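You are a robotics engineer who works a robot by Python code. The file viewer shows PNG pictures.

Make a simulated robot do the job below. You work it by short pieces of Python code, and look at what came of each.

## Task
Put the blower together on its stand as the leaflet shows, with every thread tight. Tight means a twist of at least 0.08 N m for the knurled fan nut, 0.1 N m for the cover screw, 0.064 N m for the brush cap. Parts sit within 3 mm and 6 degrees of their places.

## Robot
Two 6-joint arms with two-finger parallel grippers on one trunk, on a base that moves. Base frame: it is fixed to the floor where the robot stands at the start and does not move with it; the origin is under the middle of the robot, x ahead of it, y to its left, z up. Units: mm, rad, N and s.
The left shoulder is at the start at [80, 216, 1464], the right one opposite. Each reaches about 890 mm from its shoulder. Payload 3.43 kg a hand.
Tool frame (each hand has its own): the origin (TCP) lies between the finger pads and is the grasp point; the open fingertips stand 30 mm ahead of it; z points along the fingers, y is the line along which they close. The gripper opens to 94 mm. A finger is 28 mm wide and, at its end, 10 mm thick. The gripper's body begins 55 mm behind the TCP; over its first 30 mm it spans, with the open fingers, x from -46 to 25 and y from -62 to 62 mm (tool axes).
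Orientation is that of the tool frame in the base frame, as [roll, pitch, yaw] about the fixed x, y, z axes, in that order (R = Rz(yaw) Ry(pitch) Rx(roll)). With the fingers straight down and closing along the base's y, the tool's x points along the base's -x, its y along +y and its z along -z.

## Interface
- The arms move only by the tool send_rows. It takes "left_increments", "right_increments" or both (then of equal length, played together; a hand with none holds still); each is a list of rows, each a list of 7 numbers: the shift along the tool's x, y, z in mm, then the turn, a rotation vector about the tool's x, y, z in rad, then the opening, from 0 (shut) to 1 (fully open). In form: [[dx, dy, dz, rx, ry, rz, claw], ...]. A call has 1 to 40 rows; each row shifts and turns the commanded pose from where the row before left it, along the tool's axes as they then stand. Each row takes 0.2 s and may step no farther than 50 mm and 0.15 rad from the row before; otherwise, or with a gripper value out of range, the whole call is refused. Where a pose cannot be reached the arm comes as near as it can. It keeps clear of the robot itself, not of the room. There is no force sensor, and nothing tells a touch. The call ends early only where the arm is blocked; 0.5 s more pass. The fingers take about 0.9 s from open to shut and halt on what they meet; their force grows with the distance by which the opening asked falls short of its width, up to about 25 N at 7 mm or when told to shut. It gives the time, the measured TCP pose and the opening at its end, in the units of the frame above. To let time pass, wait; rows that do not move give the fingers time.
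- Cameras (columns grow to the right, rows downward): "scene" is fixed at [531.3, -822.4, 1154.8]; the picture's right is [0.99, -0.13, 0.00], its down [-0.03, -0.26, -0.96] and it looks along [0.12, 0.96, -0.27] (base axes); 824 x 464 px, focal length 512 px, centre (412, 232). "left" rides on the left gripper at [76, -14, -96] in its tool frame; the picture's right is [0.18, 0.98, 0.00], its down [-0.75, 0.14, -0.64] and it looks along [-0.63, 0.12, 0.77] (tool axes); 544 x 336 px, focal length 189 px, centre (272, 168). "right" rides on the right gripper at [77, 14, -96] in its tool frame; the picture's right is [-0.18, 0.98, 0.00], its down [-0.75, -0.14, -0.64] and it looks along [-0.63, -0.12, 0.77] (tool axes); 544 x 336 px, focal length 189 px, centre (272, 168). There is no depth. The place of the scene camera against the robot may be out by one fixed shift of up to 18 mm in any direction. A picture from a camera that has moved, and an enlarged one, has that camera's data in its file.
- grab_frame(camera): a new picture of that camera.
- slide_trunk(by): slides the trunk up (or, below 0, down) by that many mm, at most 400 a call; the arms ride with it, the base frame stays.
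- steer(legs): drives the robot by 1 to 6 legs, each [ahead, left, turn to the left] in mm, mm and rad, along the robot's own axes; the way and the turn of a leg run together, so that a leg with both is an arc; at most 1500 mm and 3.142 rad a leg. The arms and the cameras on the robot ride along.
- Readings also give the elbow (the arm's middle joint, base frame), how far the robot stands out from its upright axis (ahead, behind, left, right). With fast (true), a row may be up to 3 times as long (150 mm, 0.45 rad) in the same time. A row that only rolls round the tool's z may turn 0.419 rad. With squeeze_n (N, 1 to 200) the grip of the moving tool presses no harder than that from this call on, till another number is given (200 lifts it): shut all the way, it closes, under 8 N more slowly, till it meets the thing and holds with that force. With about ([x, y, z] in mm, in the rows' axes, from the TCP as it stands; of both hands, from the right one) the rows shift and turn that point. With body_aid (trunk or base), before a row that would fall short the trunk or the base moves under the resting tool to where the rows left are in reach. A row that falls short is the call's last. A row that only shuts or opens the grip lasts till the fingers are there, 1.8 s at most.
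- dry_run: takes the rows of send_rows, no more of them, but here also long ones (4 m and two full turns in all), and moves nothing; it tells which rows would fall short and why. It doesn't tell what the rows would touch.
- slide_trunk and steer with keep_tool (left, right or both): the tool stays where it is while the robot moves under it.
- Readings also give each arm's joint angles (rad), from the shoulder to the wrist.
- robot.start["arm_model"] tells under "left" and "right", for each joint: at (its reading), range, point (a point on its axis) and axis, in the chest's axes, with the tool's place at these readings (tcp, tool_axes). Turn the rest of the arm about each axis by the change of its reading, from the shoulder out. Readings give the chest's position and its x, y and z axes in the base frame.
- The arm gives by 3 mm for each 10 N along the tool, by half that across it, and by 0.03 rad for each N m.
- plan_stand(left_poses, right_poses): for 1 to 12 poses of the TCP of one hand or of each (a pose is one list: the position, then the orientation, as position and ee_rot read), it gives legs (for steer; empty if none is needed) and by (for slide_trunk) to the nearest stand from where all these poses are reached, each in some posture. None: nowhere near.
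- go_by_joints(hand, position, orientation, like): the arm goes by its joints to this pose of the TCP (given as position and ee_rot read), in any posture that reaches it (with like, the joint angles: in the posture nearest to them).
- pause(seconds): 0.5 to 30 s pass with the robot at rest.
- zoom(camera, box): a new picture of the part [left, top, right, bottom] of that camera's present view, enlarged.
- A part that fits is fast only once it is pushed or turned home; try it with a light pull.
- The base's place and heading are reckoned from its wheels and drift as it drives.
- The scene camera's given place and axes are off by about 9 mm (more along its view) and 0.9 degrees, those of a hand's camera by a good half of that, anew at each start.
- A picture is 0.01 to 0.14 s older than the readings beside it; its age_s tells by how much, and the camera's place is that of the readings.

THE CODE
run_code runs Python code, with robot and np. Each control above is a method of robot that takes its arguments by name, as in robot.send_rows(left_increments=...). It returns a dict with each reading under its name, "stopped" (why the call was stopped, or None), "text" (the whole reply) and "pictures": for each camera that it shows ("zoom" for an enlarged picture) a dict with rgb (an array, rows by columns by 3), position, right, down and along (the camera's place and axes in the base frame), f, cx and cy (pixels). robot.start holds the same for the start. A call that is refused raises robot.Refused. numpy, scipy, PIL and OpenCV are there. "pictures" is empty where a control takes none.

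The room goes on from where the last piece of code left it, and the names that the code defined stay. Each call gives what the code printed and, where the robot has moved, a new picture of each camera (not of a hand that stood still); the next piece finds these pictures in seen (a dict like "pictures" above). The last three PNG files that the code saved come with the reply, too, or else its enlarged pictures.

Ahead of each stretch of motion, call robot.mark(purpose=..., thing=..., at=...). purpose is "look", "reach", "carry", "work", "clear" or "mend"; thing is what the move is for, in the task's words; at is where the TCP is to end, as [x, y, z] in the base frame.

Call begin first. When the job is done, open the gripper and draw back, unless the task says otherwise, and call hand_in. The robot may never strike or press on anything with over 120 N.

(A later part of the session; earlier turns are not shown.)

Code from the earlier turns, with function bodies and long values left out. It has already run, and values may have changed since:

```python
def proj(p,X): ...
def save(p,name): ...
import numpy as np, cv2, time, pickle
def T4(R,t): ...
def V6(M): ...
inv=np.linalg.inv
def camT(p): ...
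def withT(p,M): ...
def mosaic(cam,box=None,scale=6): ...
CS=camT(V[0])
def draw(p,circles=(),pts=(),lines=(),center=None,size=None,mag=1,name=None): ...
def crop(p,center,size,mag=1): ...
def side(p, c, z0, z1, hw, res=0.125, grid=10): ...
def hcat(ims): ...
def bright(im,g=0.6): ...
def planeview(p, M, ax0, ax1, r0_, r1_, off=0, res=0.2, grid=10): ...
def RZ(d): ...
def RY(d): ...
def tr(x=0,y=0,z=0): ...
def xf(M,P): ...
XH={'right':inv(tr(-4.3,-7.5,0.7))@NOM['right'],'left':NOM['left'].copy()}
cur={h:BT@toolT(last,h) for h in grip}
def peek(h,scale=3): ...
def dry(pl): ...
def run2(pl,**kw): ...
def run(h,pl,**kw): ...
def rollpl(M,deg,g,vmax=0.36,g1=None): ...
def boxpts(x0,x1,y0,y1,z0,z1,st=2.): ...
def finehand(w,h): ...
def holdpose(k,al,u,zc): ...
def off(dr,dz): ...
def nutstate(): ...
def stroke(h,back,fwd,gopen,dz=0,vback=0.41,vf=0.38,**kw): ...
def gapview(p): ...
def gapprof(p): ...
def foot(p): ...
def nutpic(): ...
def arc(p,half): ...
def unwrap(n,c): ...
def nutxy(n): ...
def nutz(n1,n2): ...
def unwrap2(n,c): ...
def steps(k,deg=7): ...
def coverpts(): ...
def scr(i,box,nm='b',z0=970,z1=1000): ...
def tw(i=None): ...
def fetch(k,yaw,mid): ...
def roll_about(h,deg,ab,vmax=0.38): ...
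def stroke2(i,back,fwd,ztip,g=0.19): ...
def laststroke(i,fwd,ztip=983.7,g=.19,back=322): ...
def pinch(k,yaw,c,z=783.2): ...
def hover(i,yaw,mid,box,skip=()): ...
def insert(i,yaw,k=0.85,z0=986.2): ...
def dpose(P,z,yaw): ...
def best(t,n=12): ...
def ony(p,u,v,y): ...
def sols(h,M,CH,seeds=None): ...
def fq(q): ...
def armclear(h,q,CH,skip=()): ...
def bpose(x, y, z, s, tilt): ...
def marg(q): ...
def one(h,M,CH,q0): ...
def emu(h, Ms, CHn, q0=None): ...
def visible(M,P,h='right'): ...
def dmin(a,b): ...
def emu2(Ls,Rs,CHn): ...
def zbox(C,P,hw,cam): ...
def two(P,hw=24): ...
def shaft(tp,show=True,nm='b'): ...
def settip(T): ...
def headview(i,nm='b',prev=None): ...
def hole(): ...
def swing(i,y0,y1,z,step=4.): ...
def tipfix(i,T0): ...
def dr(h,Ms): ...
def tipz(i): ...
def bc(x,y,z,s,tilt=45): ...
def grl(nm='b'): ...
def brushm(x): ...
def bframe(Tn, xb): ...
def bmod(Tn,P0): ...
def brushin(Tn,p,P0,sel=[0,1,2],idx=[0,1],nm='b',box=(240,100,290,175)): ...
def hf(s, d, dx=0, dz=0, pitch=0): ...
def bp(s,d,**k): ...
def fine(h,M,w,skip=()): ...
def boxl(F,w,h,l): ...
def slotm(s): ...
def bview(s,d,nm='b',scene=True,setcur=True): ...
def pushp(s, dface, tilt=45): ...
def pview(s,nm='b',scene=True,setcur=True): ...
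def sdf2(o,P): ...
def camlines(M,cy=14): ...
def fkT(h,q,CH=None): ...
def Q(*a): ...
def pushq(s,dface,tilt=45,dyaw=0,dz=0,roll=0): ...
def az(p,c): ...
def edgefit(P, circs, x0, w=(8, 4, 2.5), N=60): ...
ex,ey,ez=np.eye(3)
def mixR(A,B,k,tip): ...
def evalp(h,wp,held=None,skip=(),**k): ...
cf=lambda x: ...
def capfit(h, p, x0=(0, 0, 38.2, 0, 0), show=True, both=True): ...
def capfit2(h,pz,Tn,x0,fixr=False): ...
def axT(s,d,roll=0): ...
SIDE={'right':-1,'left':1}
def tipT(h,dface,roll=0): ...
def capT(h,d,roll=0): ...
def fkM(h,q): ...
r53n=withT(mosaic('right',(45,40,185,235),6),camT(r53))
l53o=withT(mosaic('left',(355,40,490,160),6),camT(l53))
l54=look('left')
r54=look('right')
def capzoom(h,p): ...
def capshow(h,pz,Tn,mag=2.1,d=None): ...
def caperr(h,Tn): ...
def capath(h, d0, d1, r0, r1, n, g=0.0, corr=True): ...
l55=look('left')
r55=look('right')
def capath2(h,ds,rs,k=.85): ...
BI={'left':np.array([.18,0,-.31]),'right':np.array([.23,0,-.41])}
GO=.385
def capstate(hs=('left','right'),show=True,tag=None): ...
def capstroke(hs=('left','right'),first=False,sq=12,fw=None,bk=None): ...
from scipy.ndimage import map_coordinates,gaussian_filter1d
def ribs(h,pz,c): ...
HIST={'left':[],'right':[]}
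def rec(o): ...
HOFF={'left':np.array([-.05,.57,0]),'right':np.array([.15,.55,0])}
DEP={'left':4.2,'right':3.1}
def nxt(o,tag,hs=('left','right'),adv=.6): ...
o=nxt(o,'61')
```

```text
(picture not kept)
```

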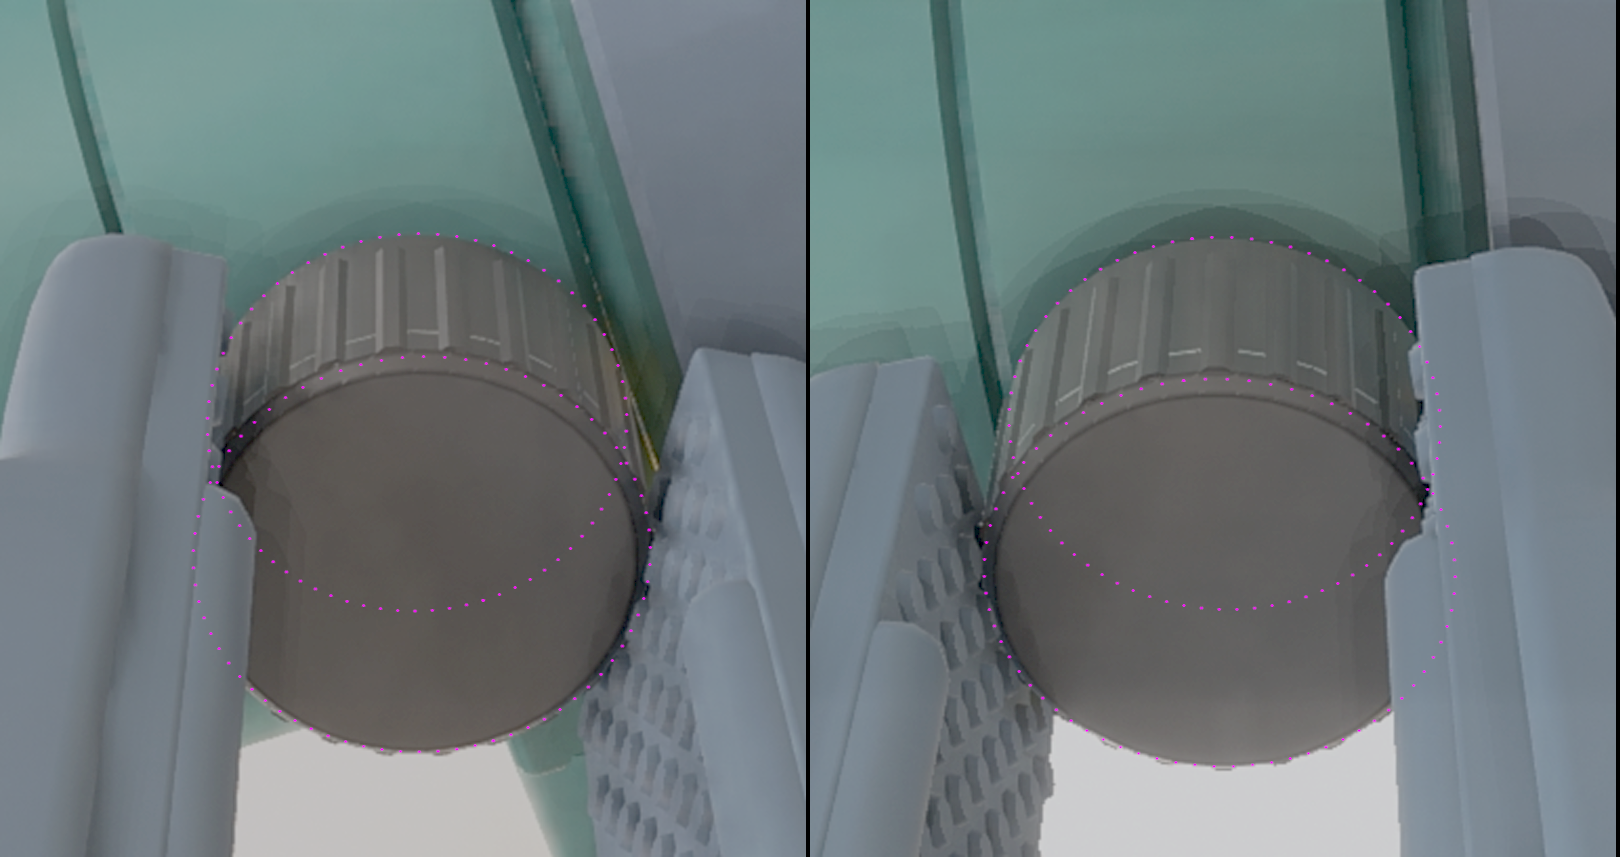

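```python
M=cur['right'];v=[(M,GO)]+rollpl(M,-110,GO,.41);M=v[-1][0];v+=[(M,0.)]+rollpl(M,95,0.,.26)
pl={'right':v,'left':[(cur['left'],0.)]*(len(v)-3)+[(cur['left']@T4(RZ(a_),[0,0,0]),0.) for a_ in (2,4.5,6.5)]}
print(fine('left',pl['left'][-1][0],28,skip=('holders','brushM','cup','tube')))
if dry(pl): run2(pl,squeeze_n=12)
o=nxt(o,'62',adv=.05)
```

```text
[(16.0, 'table'), (23.8, 'driverH'), (27.1, 'driver'), (34.3, 'handle')]
t 520.2 right read p=[  0.24 -75.18 844.14] zaxis=[ 0.02   1.    -0.003] yaw=-91.67 w 27.0
t 520.2 left read p=[  1.49  74.58 842.47] zaxis=[-0.007 -1.     0.005] yaw=-90.78 w 27.4
loc n 171 med 0.076 sd [0.04 0.03 0.04]
left seen p=[  0.66  75.77 842.49] zaxis=[-0.008 -1.     0.003] yaw=-90.67 diff(tool) [-0.03 -0.57  0.49] [-0.002 -0.006 -0.003]
fit [ 0.8   0.09 39.04] sd [0.09 0.05 0.17] med 0.66
left cap rim (up,side,in) [-0.17  0.61  5.68] in tool [ 0.98  0.09 38.73] tips [ 0.47 -0.05 -3.05] roll 128.3 twist -0.0030 w 27.4
localize failed
fit [ 1.47 -0.1  36.52] sd [0.25 0.14 0.41] med 1.23
right cap rim (up,side,in) [0.76 2.04 1.62] in tool [ 1.7  -0.1  36.11] tips [ 0.11  0.45 -4.49] roll 71.0 twist 0.0000 w 27.0
left [(3.51, (np.float64(-5.16), np.float64(0.6)), 0.0077), (4.35, (np.float64(6.48), np.float64(-2.54)), 0.0077), (5.16, (np.float64(3.57), np.float64(-5.6)), 0.01), (5.58, (np.float64(3.15), np.float64(-5.92)), -0.0011), (5.68, (np.float64(-3.25), np.float64(2.77)), -0.003)]
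right [(2.45, (np.float64(3.03), np.float64(-4.74)), -0.0011), (2.8, (np.float64(-1.42), np.float64(5.38)), -0.0052), (3.48, (np.float64(-6.85), np.float64(0.98)), -0.0006), (4.01, (np.float64(4.23), np.float64(-3.78)), 0.001), (1.62, (np.float64(4.21), np.float64(6.04)), 0.0)]
at 520 s; pictures: scene, right, left, a.png, b.png
```

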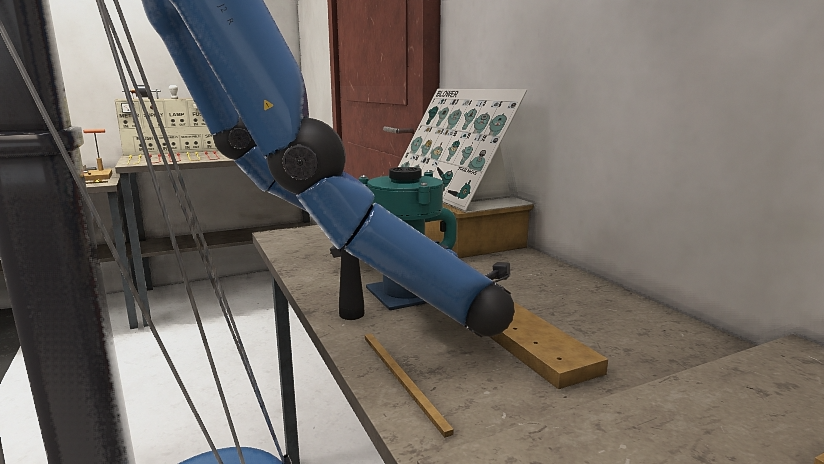

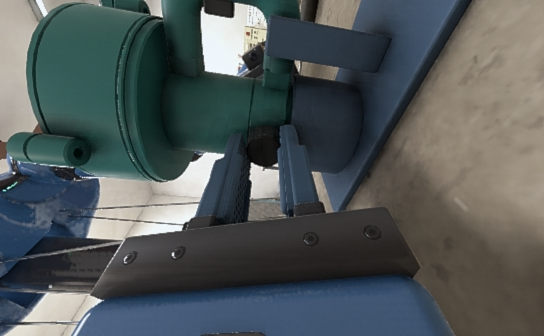

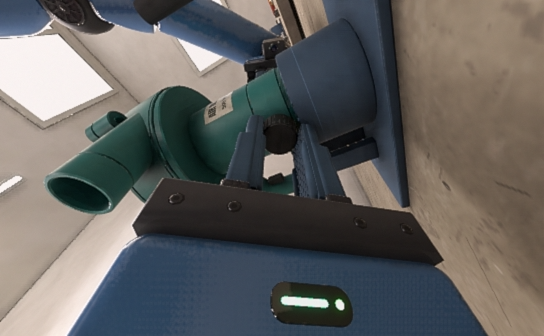

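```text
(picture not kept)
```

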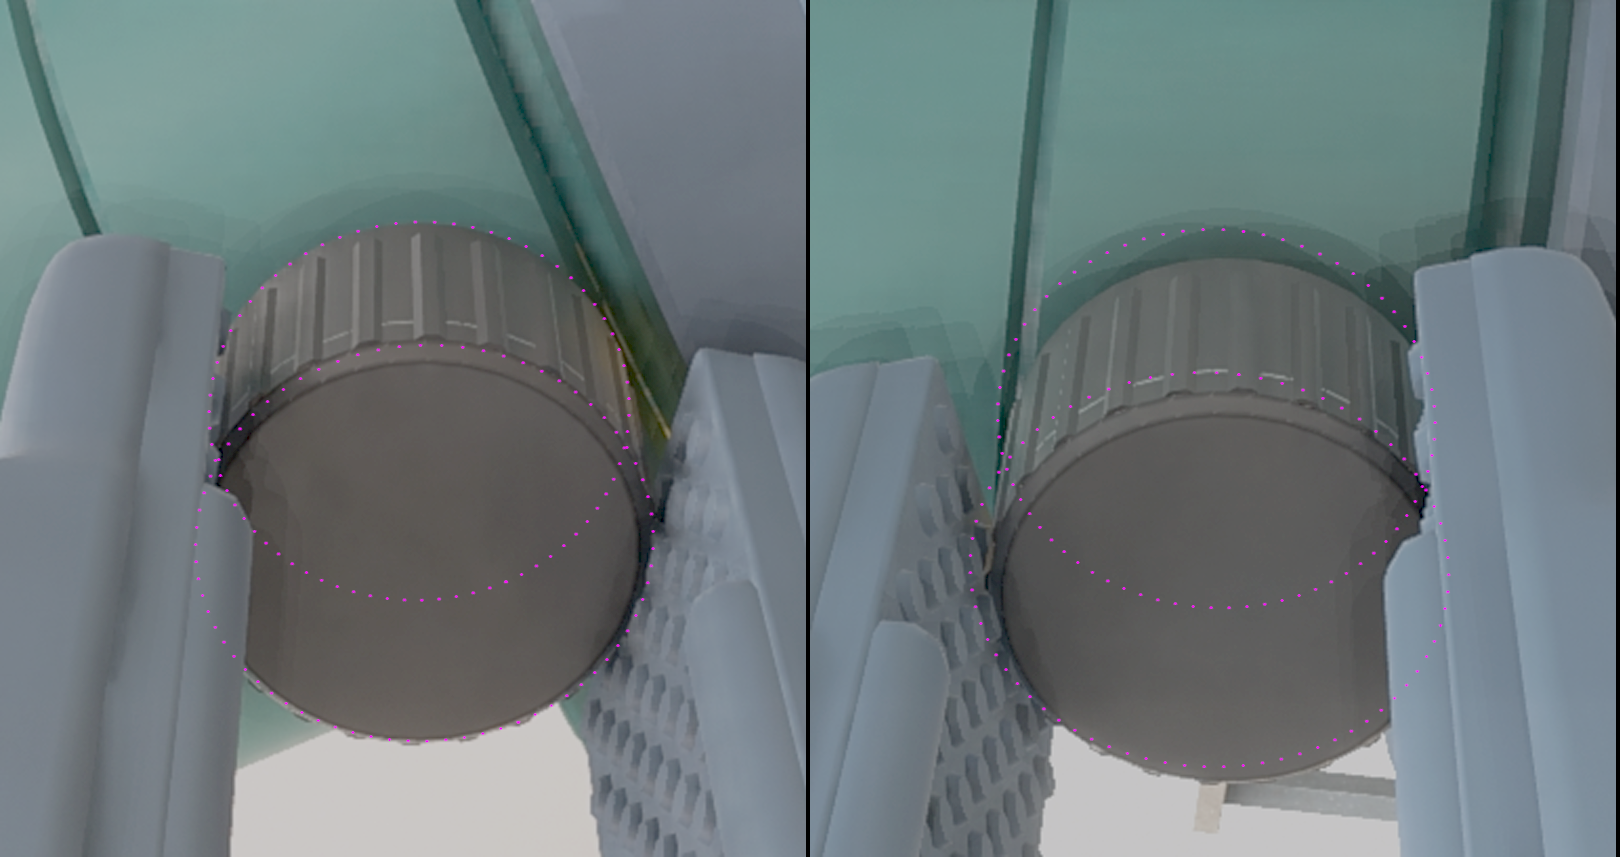

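```python
def inhand(h,pz,x0):
    Tn=camT(pz)@inv(XH[h]);pt=withT(pz,XH[h])
    def cf(x):
        c=np.array(x[:3]);rng=(-40,50) if h=='left' else (-50,40);rb=(-50,45) if h=='left' else (-45,50)
        return [(0,c,13.88,ex,ey,*rng),(0,c-16.87*ez,13.88,ex,ey,*rng),(0,c-16.87*ez,13.88,ex,ey,180+rb[0],180+rb[1])]
    x=edgefit([pt],cf,x0,w=(4,3,2.5,2),N=50);print('ribs',ribs(h,pz,x));return x,bright(draw(pt,circles=[(x,13.88,ez),(x-16.87*ez,13.88,ez)],mag=2.1),.45)
x1,im1=inhand('right',r62z,[-1.2,.3,38.3])
pl=[(cur['right']@T4(RZ(a_),[0,0,0]),0.) for a_ in (3,7,10)]
run('right',pl,squeeze_n=12)
r63,Tn=peek('right');r63z,_=capzoom('right',r63)
x2,im2=inhand('right',r63z,x1)
print(V6(inv(cur['right'])@Tn).round(4))
save(hcat([im1,im2]),'b')
```

```text
fit [-1.51 -0.01 38.63] sd [0.14 0.08 0.21] med 0.84
ribs (np.float64(-5.61), np.float64(1.7))
t 521.0 right read p=[  0.43 -75.24 843.94] zaxis=[ 0.014  1.    -0.001] yaw=-91.29 w 27.0
loc n 66 med 0.064 sd [0.09 0.07 0.07]
right seen p=[  0.41 -75.28 842.62] zaxis=[ 0.014  1.    -0.003] yaw=-91.74 diff(tool) [ 1.43 -0.21  0.58] [-0.003 -0.    -0.003]
fit [-1.47  0.01 38.64] sd [0.1  0.06 0.15] med 0.66
ribs (np.float64(-5.65), np.float64(1.48))
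[ 1.435 -0.212  0.579 -0.003 -0.    -0.003]
at 521 s; pictures: scene, right, a.png, b.png
```

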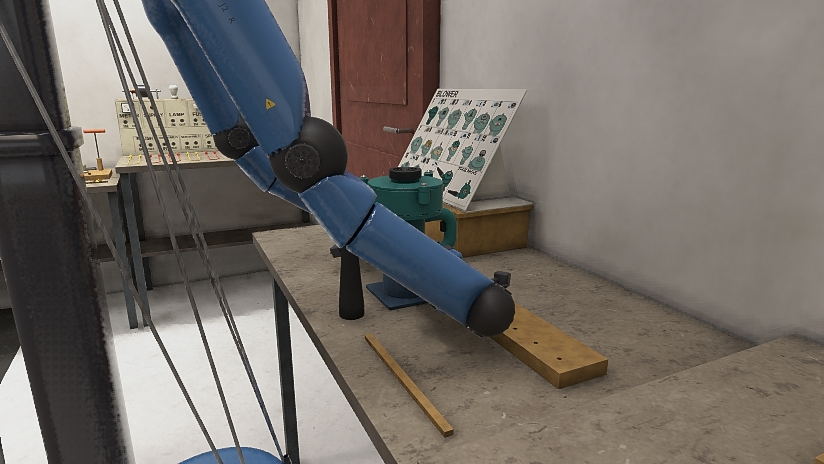

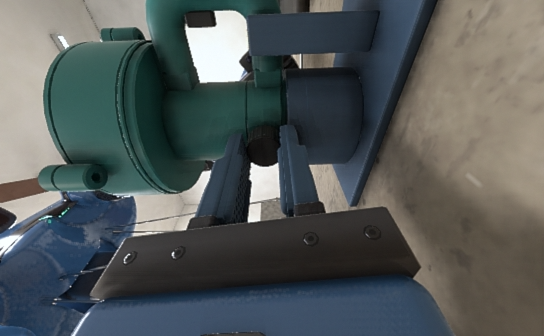

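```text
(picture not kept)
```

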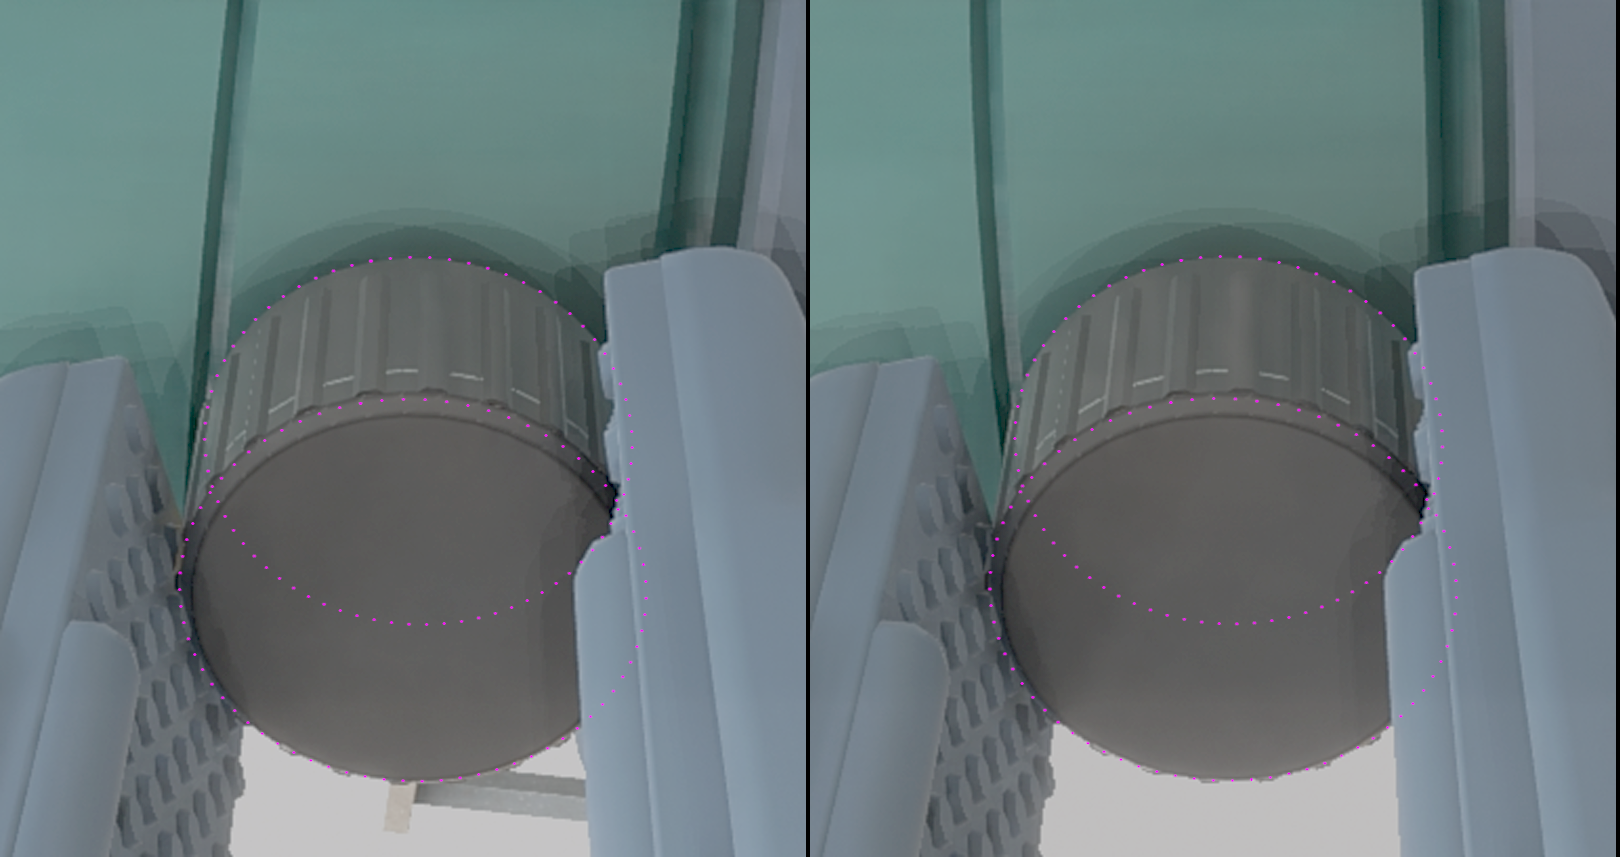

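```python
M=cur['right'];v=[(M,GO)]+rollpl(M,-201,GO,.41);M=v[-1][0];v+=[(M,0.)]+rollpl(M,206,0.,.34)
Tl0=o['left'][2].copy();xl0=o['left'][3]-BI['left']
pl={'right':v,'left':[(cur['left'],GO)]}
if dry(pl): run2(pl,squeeze_n=12)
r64,Tn=peek('right');r64z,_=capzoom('right',r64)
print(V6(inv(cur['right'])@Tn).round(4))
A=inv(Tn)@axT(-1,4.7,0)@tr(.1,.8,0)
x3,im3=inhand('right',r64z,A[:3,3]-BI['right']);print(xf(inv(axT(-1,0,0))@Tn,x3+BI['right']))
l64,Tl=peek('left');l64z,_=capzoom('left',l64)
print('left spring-back',V6(inv(Tl0)@Tl).round(4))
x4,im4=inhand('left',l64z,xf(inv(Tl)@Tl0,xl0))
save(hcat([im4,im3]),'b')
```

```text
t 527.8 right read p=[ -0.08 -75.5  843.84] zaxis=[ 0.012  1.    -0.005] yaw=-94.90 w 27.5
t 527.8 left read p=[  0.04  74.3  841.07] zaxis=[-0.009 -1.    -0.003] yaw=-90.32 w 36.3
loc n 136 med 0.091 sd [0.08 0.07 0.09]
right seen p=[ -0.11 -75.48 842.47] zaxis=[ 0.013  1.    -0.003] yaw=-92.93 diff(tool) [ 0.89 -0.22  0.38] [-0.003 -0.001 -0.004]
[ 0.888 -0.221  0.38  -0.003 -0.001 -0.004]
fit [ 2.53  1.01 33.83] sd [0.18 0.11 0.27] med 1.11
ribs (np.float64(6.09), np.float64(-2.71))
[-0.523  4.13  -0.692]
loc n 164 med 0.073 sd [0.04 0.03 0.04]
left seen p=[  1.04  75.69 841.74] zaxis=[-0.009 -1.    -0.004] yaw=-90.22 diff(tool) [0.14 0.25 0.56] [-0.007 -0.001  0.001]
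left spring-back [ 0.168  0.821  0.075 -0.005  0.005  0.004]
fit [ 0.3  -0.85 38.76] sd [0.05 0.03 0.1 ] med 0.44
ribs (np.float64(-3.32), np.float64(2.46))
at 528 s; pictures: scene, right, left, a.png, b.png
```

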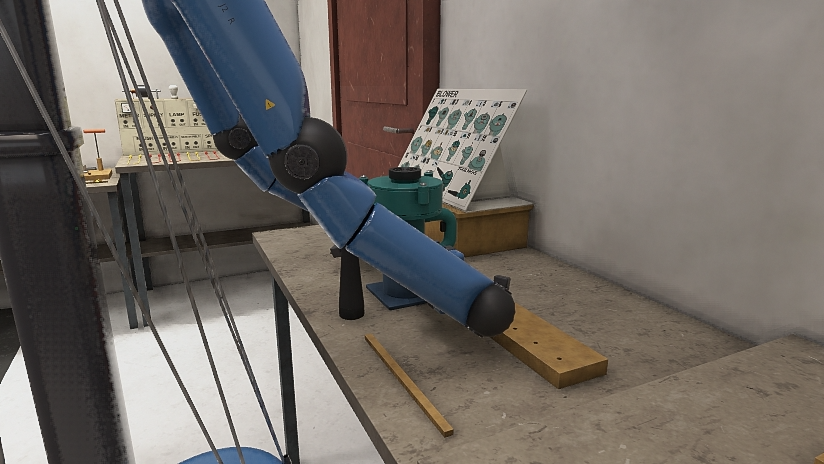

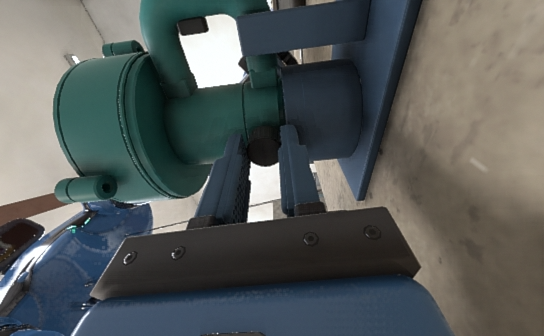

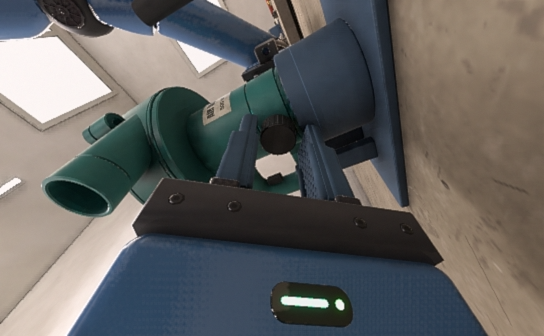

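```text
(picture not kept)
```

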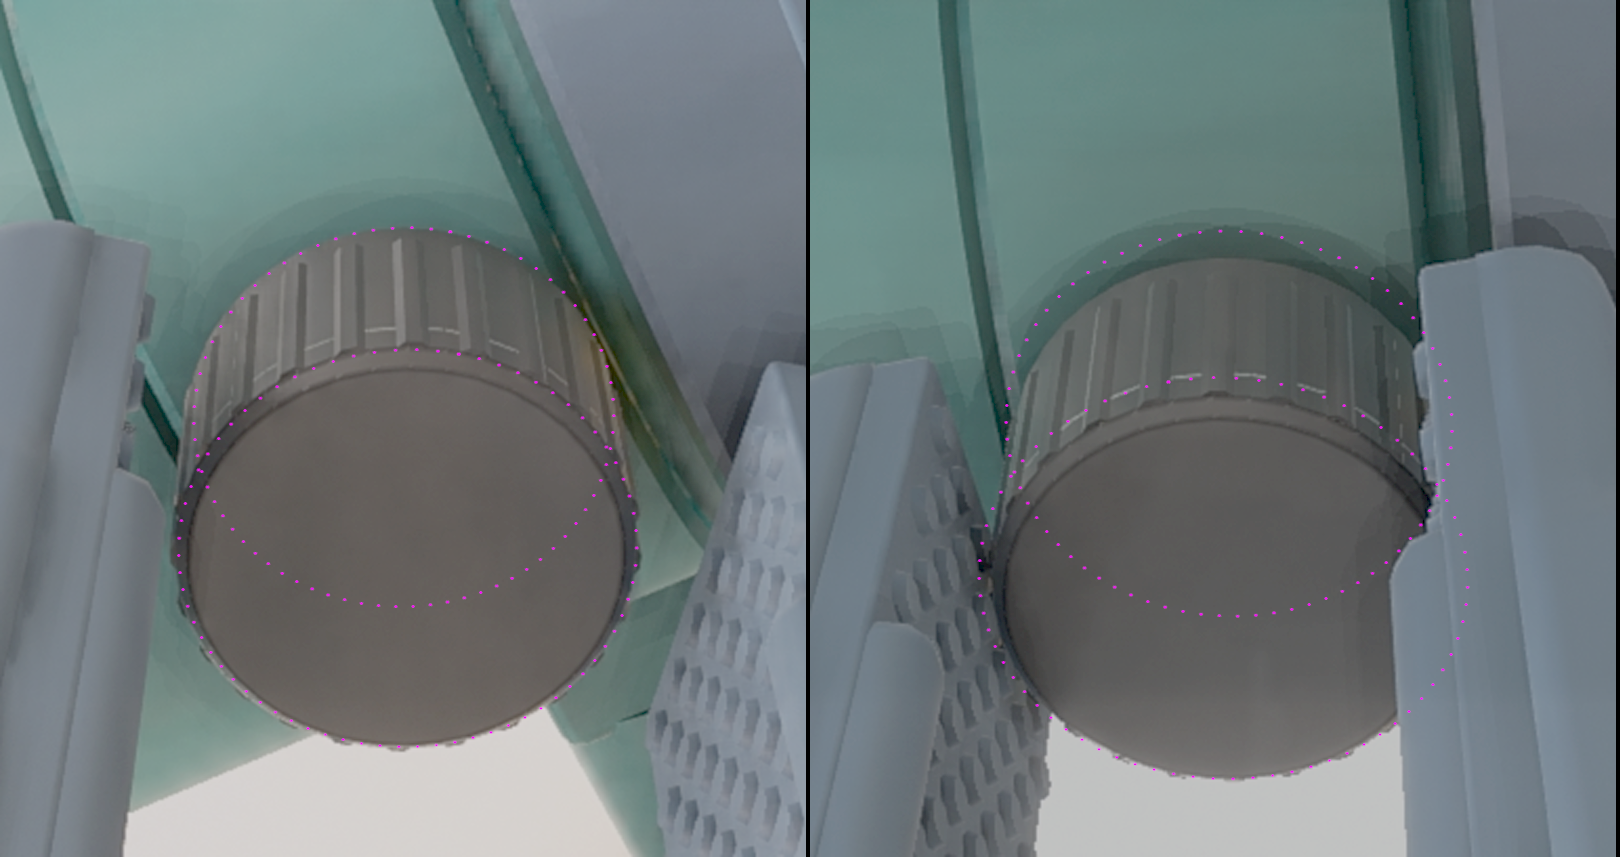

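```python
x3,im3=inhand('right',r64z,[-1.7,.3,39]);print(xf(inv(axT(-1,0,0))@Tn,x3+BI['right']),'expected dash phase without slip',(-5.65+201+7.5)%15-7.5, 'grad',(1.48+201+7.5)%15-7.5)
print(xf(inv(axT(-1,0,0))@camT(r63z)@inv(XH['right']),x2+BI['right']))
print(xf(inv(axT(1,0,0))@Tl,x4+BI['left']))
save(im3,'b')
```

```text
fit [-1.89 -0.03 39.26] sd [0.05 0.02 0.08] med 0.36
ribs (np.float64(3.02), np.float64(-4.19))
[ 0.167 -0.364  4.736] expected dash phase without slip 0.3499999999999943 grad 7.47999999999999
[0.211 0.624 4.317]
[-0.161  0.471  5.479]
at 528 s; pictures: b.png
```

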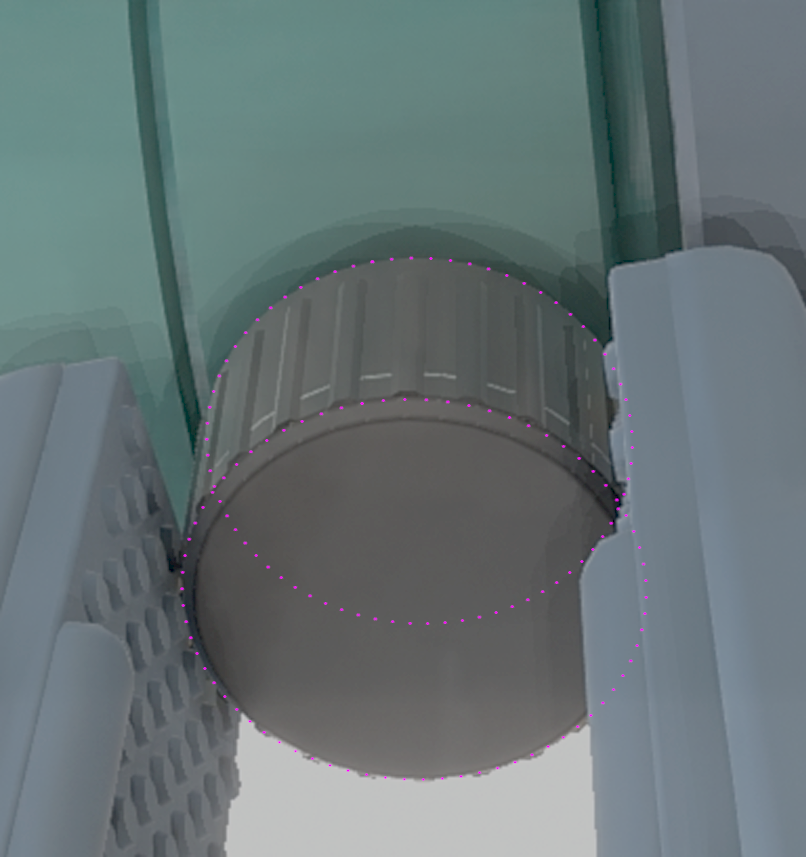

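```python
pl={}
for h in ('left','right'):
    M=cur[h];v=[(M,GO)]+rollpl(M,-40,GO,.36);M=v[-1][0];v+=[(M,0.)]+rollpl(M,37,0.,.14);pl[h]=v
print({k:len(v) for k,v in pl.items()})
if dry(pl): run2(pl,squeeze_n=200)
def inhand2(h,pz,z0):
    # coarse search for a start value first
    best_=None;pt=withT(pz,XH[h]);G=cv2.GaussianBlur(pt['rgb'].astype(np.float32).mean(2),(0,0),1.);gy,gx=np.gradient(G);g=np.hypot(gx,gy)
    a=np.radians(np.linspace(-40,40,30));ring=lambda a:13.88*np.stack([np.cos(a),np.sin(a),0*a],1)
    P0=np.vstack([ring(a),ring(a+np.pi)-[0,0,16.87]])
    for x in np.arange(-3,3,.1):
        for y in np.arange(-1.2,1.21,.3):
            uv=proj(pt,P0+[x,y,z0]);s=map_coordinates(g,[uv[:,1]-.5,uv[:,0]-.5],order=1);s=np.sqrt(s[:30].mean()*s[30:].mean())
            if best_ is None or s>best_[0]: best_=(s,x,y)
    return inhand(h,pz,[best_[1],best_[2],z0])
ST={};ims=[]
for h,z0,ph in (('left',39.0,(-3.32,2.46)),('right',39.3,(3.02,-4.19))):
    p_,Tn=peek(h);pz,_=capzoom(h,p_);x_,im=inhand2(h,pz,z0);ims.append(im);ST[h]=(Tn,x_,ribs(h,pz,x_))
    print(h,'rim',xf(inv(axT(SIDE[h],0,0))@Tn,x_+BI[h]).round(2),'cap turned (mod 15)',[round((a_-b_-3)%15,1) for a_,b_ in zip(ST[h][2],ph)],'twist',V6(inv(cur[h])@Tn)[5].round(4))
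save(hcat(ims),'b')
```

```text
{'left': 11, 'right': 11}
t 531.8 left read p=[  1.13  75.43 842.37] zaxis=[-0.011 -1.     0.003] yaw=-90.82 w 27.1
t 531.8 right read p=[  0.34 -75.85 842.34] zaxis=[0.02  1.    0.002] yaw=-90.41 w 27.0
loc n 163 med 0.098 sd [0.05 0.04 0.04]
left seen p=[  0.1   75.69 842.04] zaxis=[-0.011 -1.     0.002] yaw=-90.74 diff(tool) [ 0.72 -0.53  0.58] [-0.001 -0.004 -0.01 ]
fit [-0.18  0.12 38.74] sd [0.09 0.05 0.17] med 0.67
ribs (np.float64(0.49), np.float64(6.52))
left rim [-0.1   0.5   5.46] cap turned (mod 15) [np.float64(0.8), np.float64(1.1)] twist -0.0096
loc n 104 med 0.091 sd [0.08 0.08 0.09]
right seen p=[ -0.73 -75.53 842.47] zaxis=[0.021 1.    0.001] yaw=-90.86 diff(tool) [ 0.28 -0.25  0.32] [-0.001  0.006 -0.009]
fit [-1.33  0.07 39.11] sd [0.07 0.04 0.11] med 0.47
ribs (np.float64(6.24), np.float64(-1.96))
right rim [ 0.18 -0.13  4.54] cap turned (mod 15) [np.float64(0.2), np.float64(14.2)] twist -0.0089
at 532 s; pictures: scene, right, left, a.png, b.png
```

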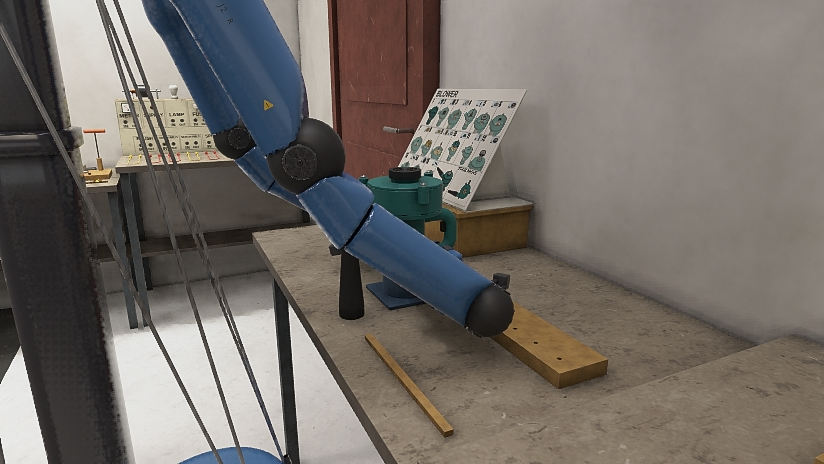

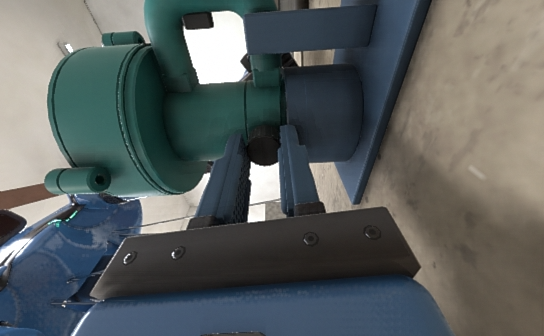

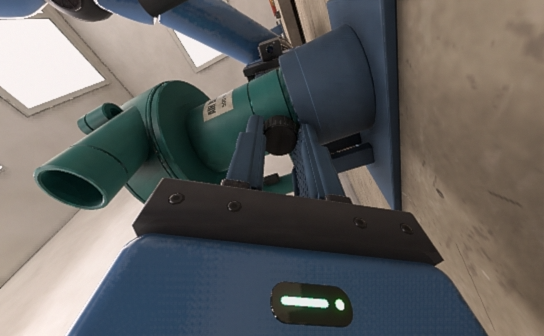

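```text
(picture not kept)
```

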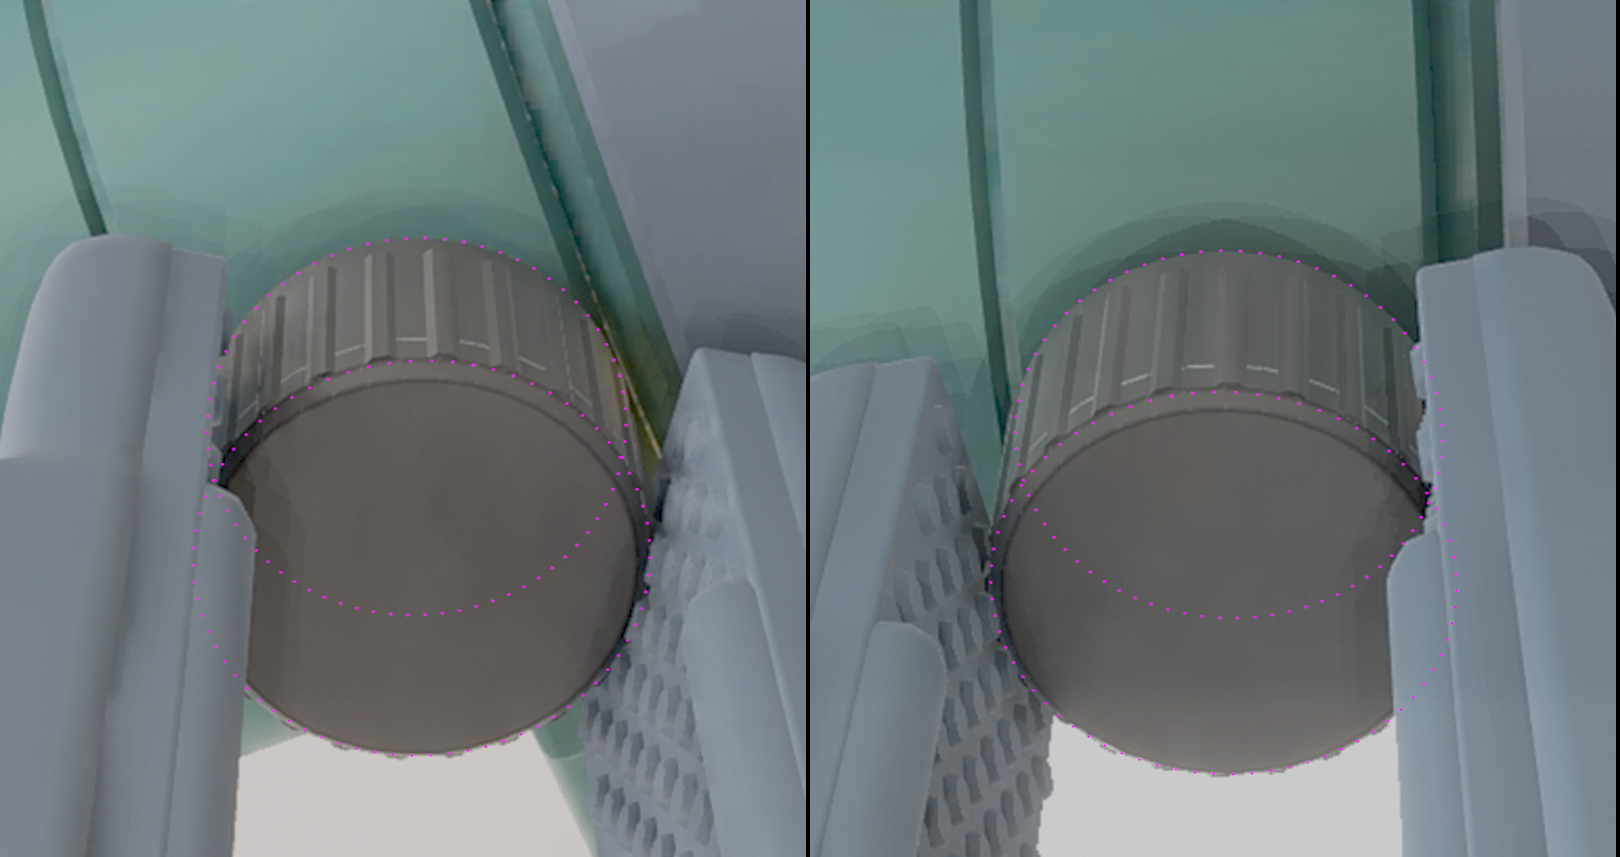

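```python
l65,Tl=peek('left')
l65o=withT(mosaic('left',(25,120,165,225),6),camT(l65))
s65=withT(mosaic('scene',(335,160,455,330),6),CS)
oc=np.array([-44.8+1.5,106,951.2]);oa=np.array([np.cos(np.radians(89.2)),np.sin(np.radians(89.2)),0])
save(hcat([bright(draw(p_,circles=[(oc,18,oa),(oc-19*oa,18,oa)],mag=1.1),.6) for p_ in (l65o,l53o)]),'b')
save(hcat([bright(draw(r53n,circles=[([-125.2,-46,760],22,ez),([-125.2,-46,920.3],10,ez)],mag=.8),.5),bright(crop(r55,np.array([-125.2,-46,790]),480,1.9)['rgb'],.5)]),'c')
```

```text
loc n 161 med 0.098 sd [0.05 0.04 0.05]
left seen p=[  0.09  75.7  842.05] zaxis=[-0.011 -1.     0.002] yaw=-90.74 diff(tool) [ 0.72 -0.54  0.57] [-0.001 -0.004 -0.01 ]
at 532 s; pictures: a.png, b.png, c.png
```

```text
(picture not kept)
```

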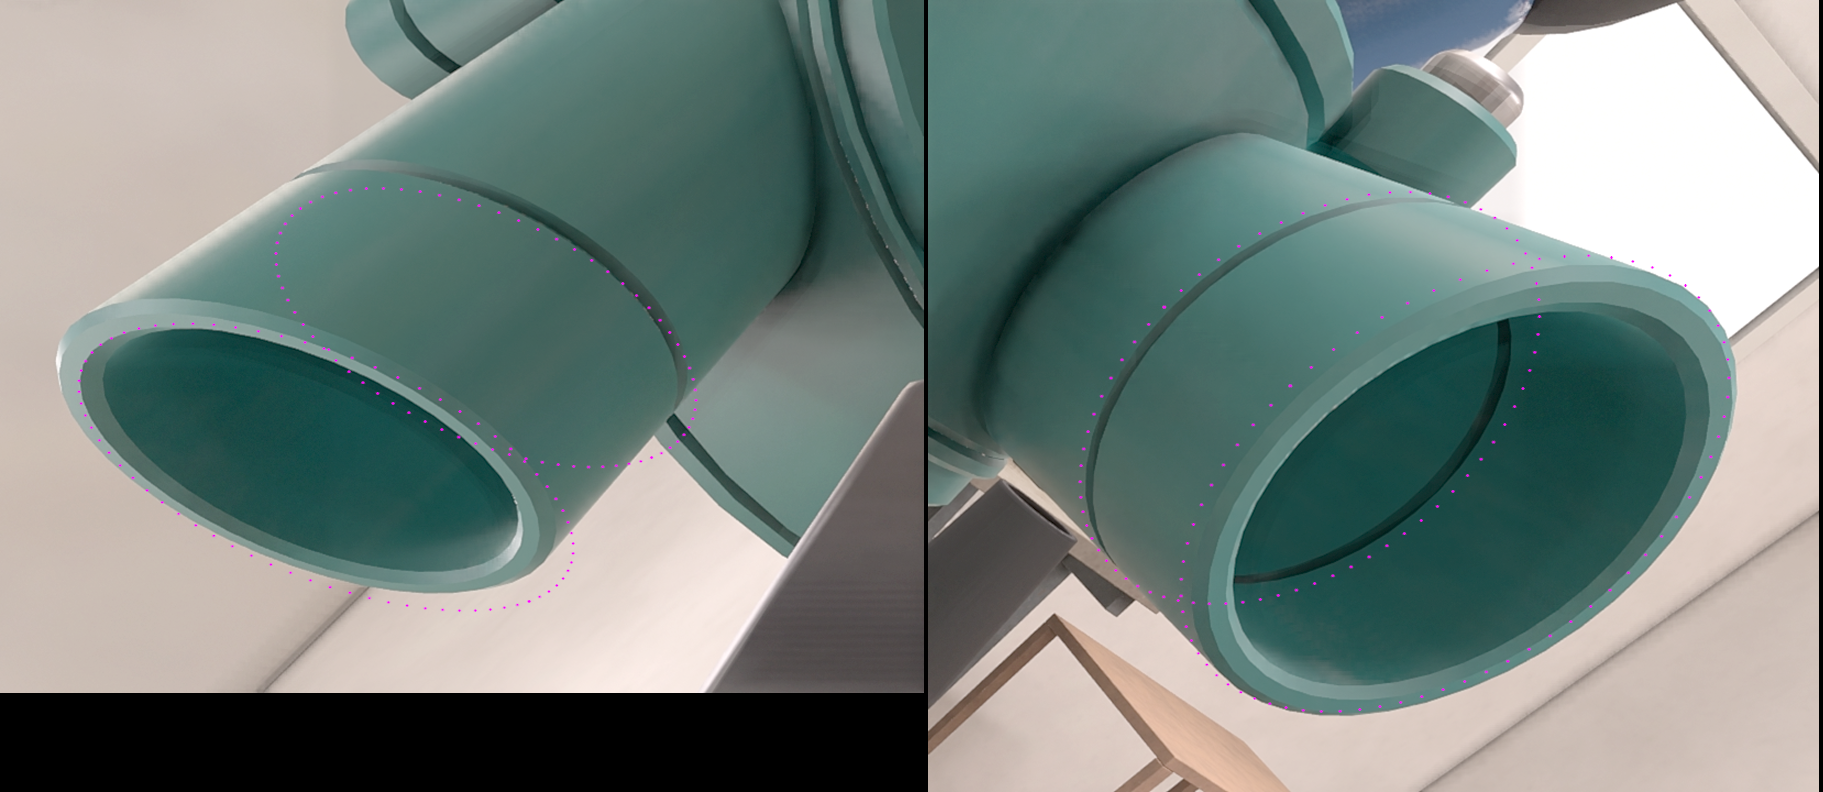

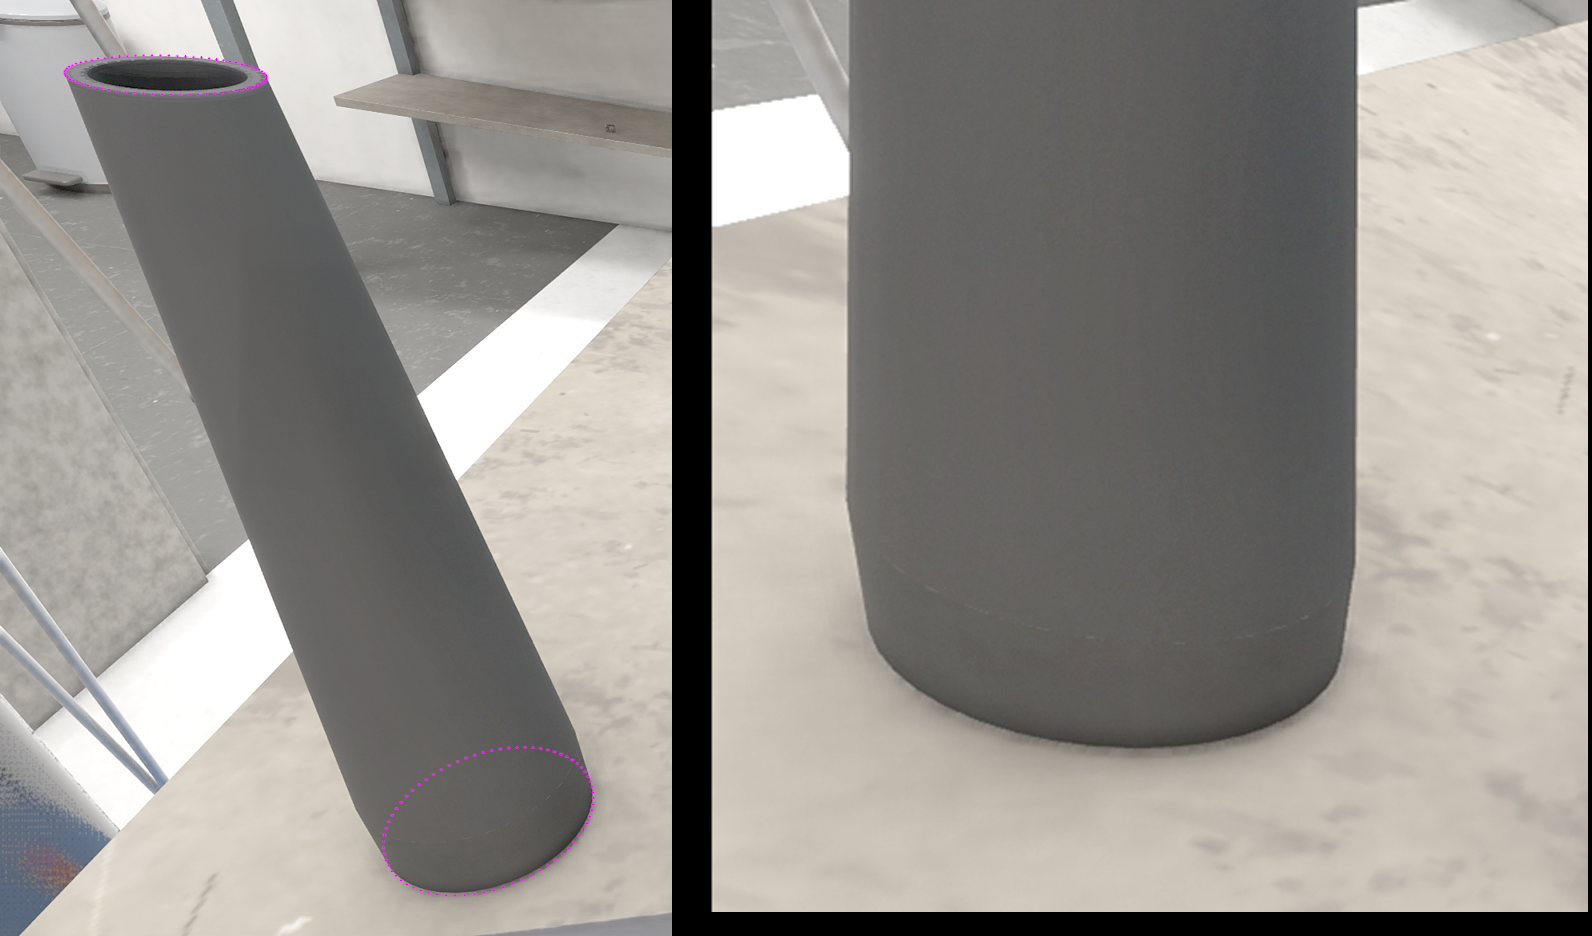

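```python
NZ=np.array([-125.2,-46.0])
def nozfit(pics,c0):
    def cf(x):
        o=[]
        for i,p_ in enumerate(pics):
            a=az(p_,[*c0,760]);o.append((i,[x[0],x[1],760.3],x[2],ex,ey,a-70,a+70))
        return o
    return edgefit(pics,cf,[*c0,21.6],w=(5,3,2))
xn=nozfit([r53n,r54,r55],NZ)
xt=edgefit([r53n],lambda x:[(0,[x[0],x[1],x[3]],x[2],ex,ey,az(r53n,[*NZ,900])+100,az(r53n,[*NZ,900])+260),(0,[xn[0],xn[1],x[3]],x[2],ex,ey,az(r53n,[*NZ,900])-70,az(r53n,[*NZ,900])+70)],[*NZ,10,920],w=(4,3,2))
save(hcat([bright(side(p_,xn[:2],750,930,30,res=.2,grid=10),.6) for p_ in (r53n,r54,r55,s65)]),'b')
def outfit(pics,x0,free):
    x0=np.array(x0,float)
    def full(x): y=x0.copy();y[free]=x;return y
    def cf(x):
        X,Y,Z,hd,el,R,Rf,Ri,ch,gd=full(x);c=np.array([X,Y,Z]);a=RZ(hd)@RY(-el)@ex;e1=np.cross(a,ez);e1/=np.linalg.norm(e1);e2=np.cross(e1,a);o=[]
        for i,p_ in enumerate(pics):
            d=p_['position']-c;t=np.degrees(np.arctan2(d@e2,d@e1))
            o+=[(i,c,Rf,e1,e2,t-170,t+170),(i,c-ch*a,R,e1,e2,t-75,t+75),(i,c-gd*a,R,e1,e2,t-60,t+60)]
        return o
    x=full(edgefit(pics,cf,x0[free],w=(7,5,3,2),N=70));ims=[]
    for i,p_ in enumerate(pics):
        a=RZ(x[3])@RY(-x[4])@ex
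        ims.append(bright(draw(p_,circles=[(c,r,a) for j,c,r,*_ in cf(x[free]) if j==i],mag=1.1),.6))
    return x,ims
xo,ims=outfit([l53o],[-43.9,105.7,951.2,89.2,0,17.7,16.7,15,1,19],[0,1,2,5,6,8,9]);print(xo)
save(hcat(ims),'c')
```

```text
fit [-125.54  -45.53   21.98] sd [0.02 0.02 0.02] med 0.2
fit [-125.39  -45.91    9.85  920.2 ] sd [0.09 0.09 0.04 0.02] med 0.29
fit [-167.22  -17.6   960.21   41.66   40.66    1.48   45.78] sd [178719.73 178466.78  13079.19  34912.38  34076.88   1237.22  38362.32] med 0.78
[-167.223  -17.598  960.207   89.2      0.      41.662   40.665   15.       1.476   45.779]
at 532 s; pictures: b.png, c.png
```

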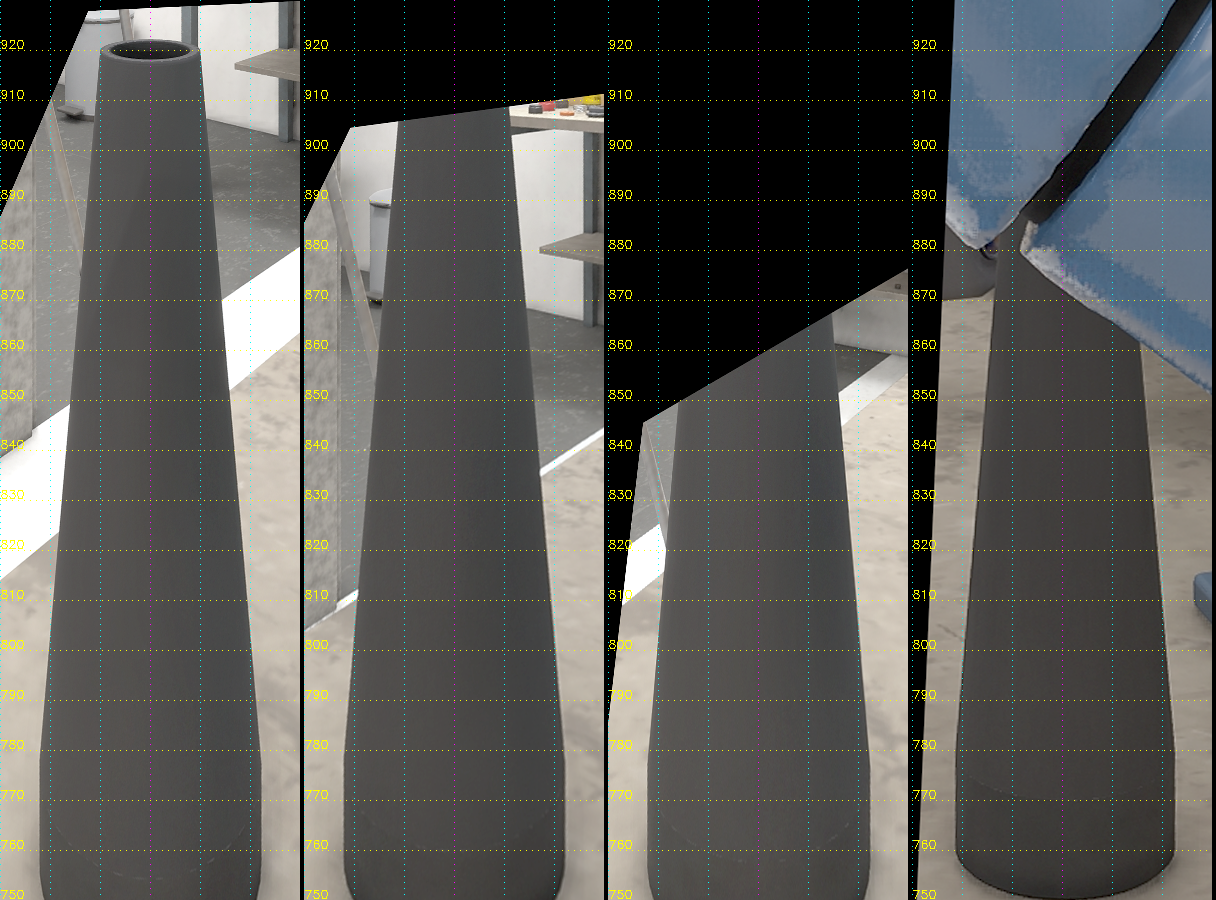

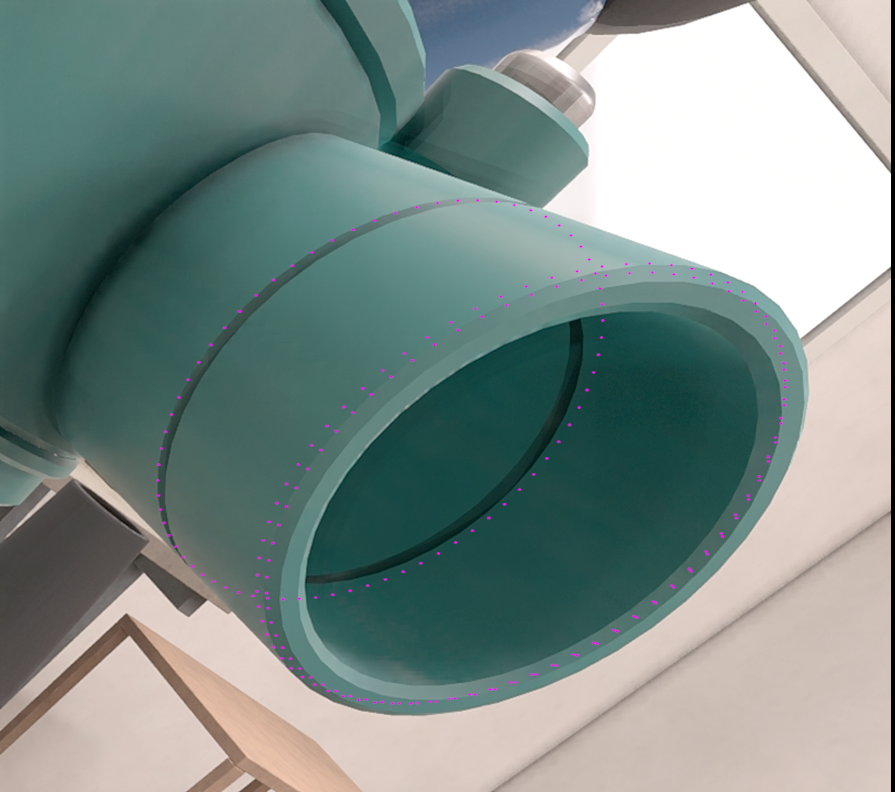

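```python
NZ=np.array([-125.5,-45.6])
Mo=T4(RZ(-.8),[-43.9,106.8,951.2])
save(hcat([bright(planeview(p_,Mo,0,2,(24,-24),(24,-24),off=0,res=.1,grid=5),.6) for p_ in (l53o,l54,l55,l65o)]),'b')
```

```text
at 532 s; pictures: b.png
```

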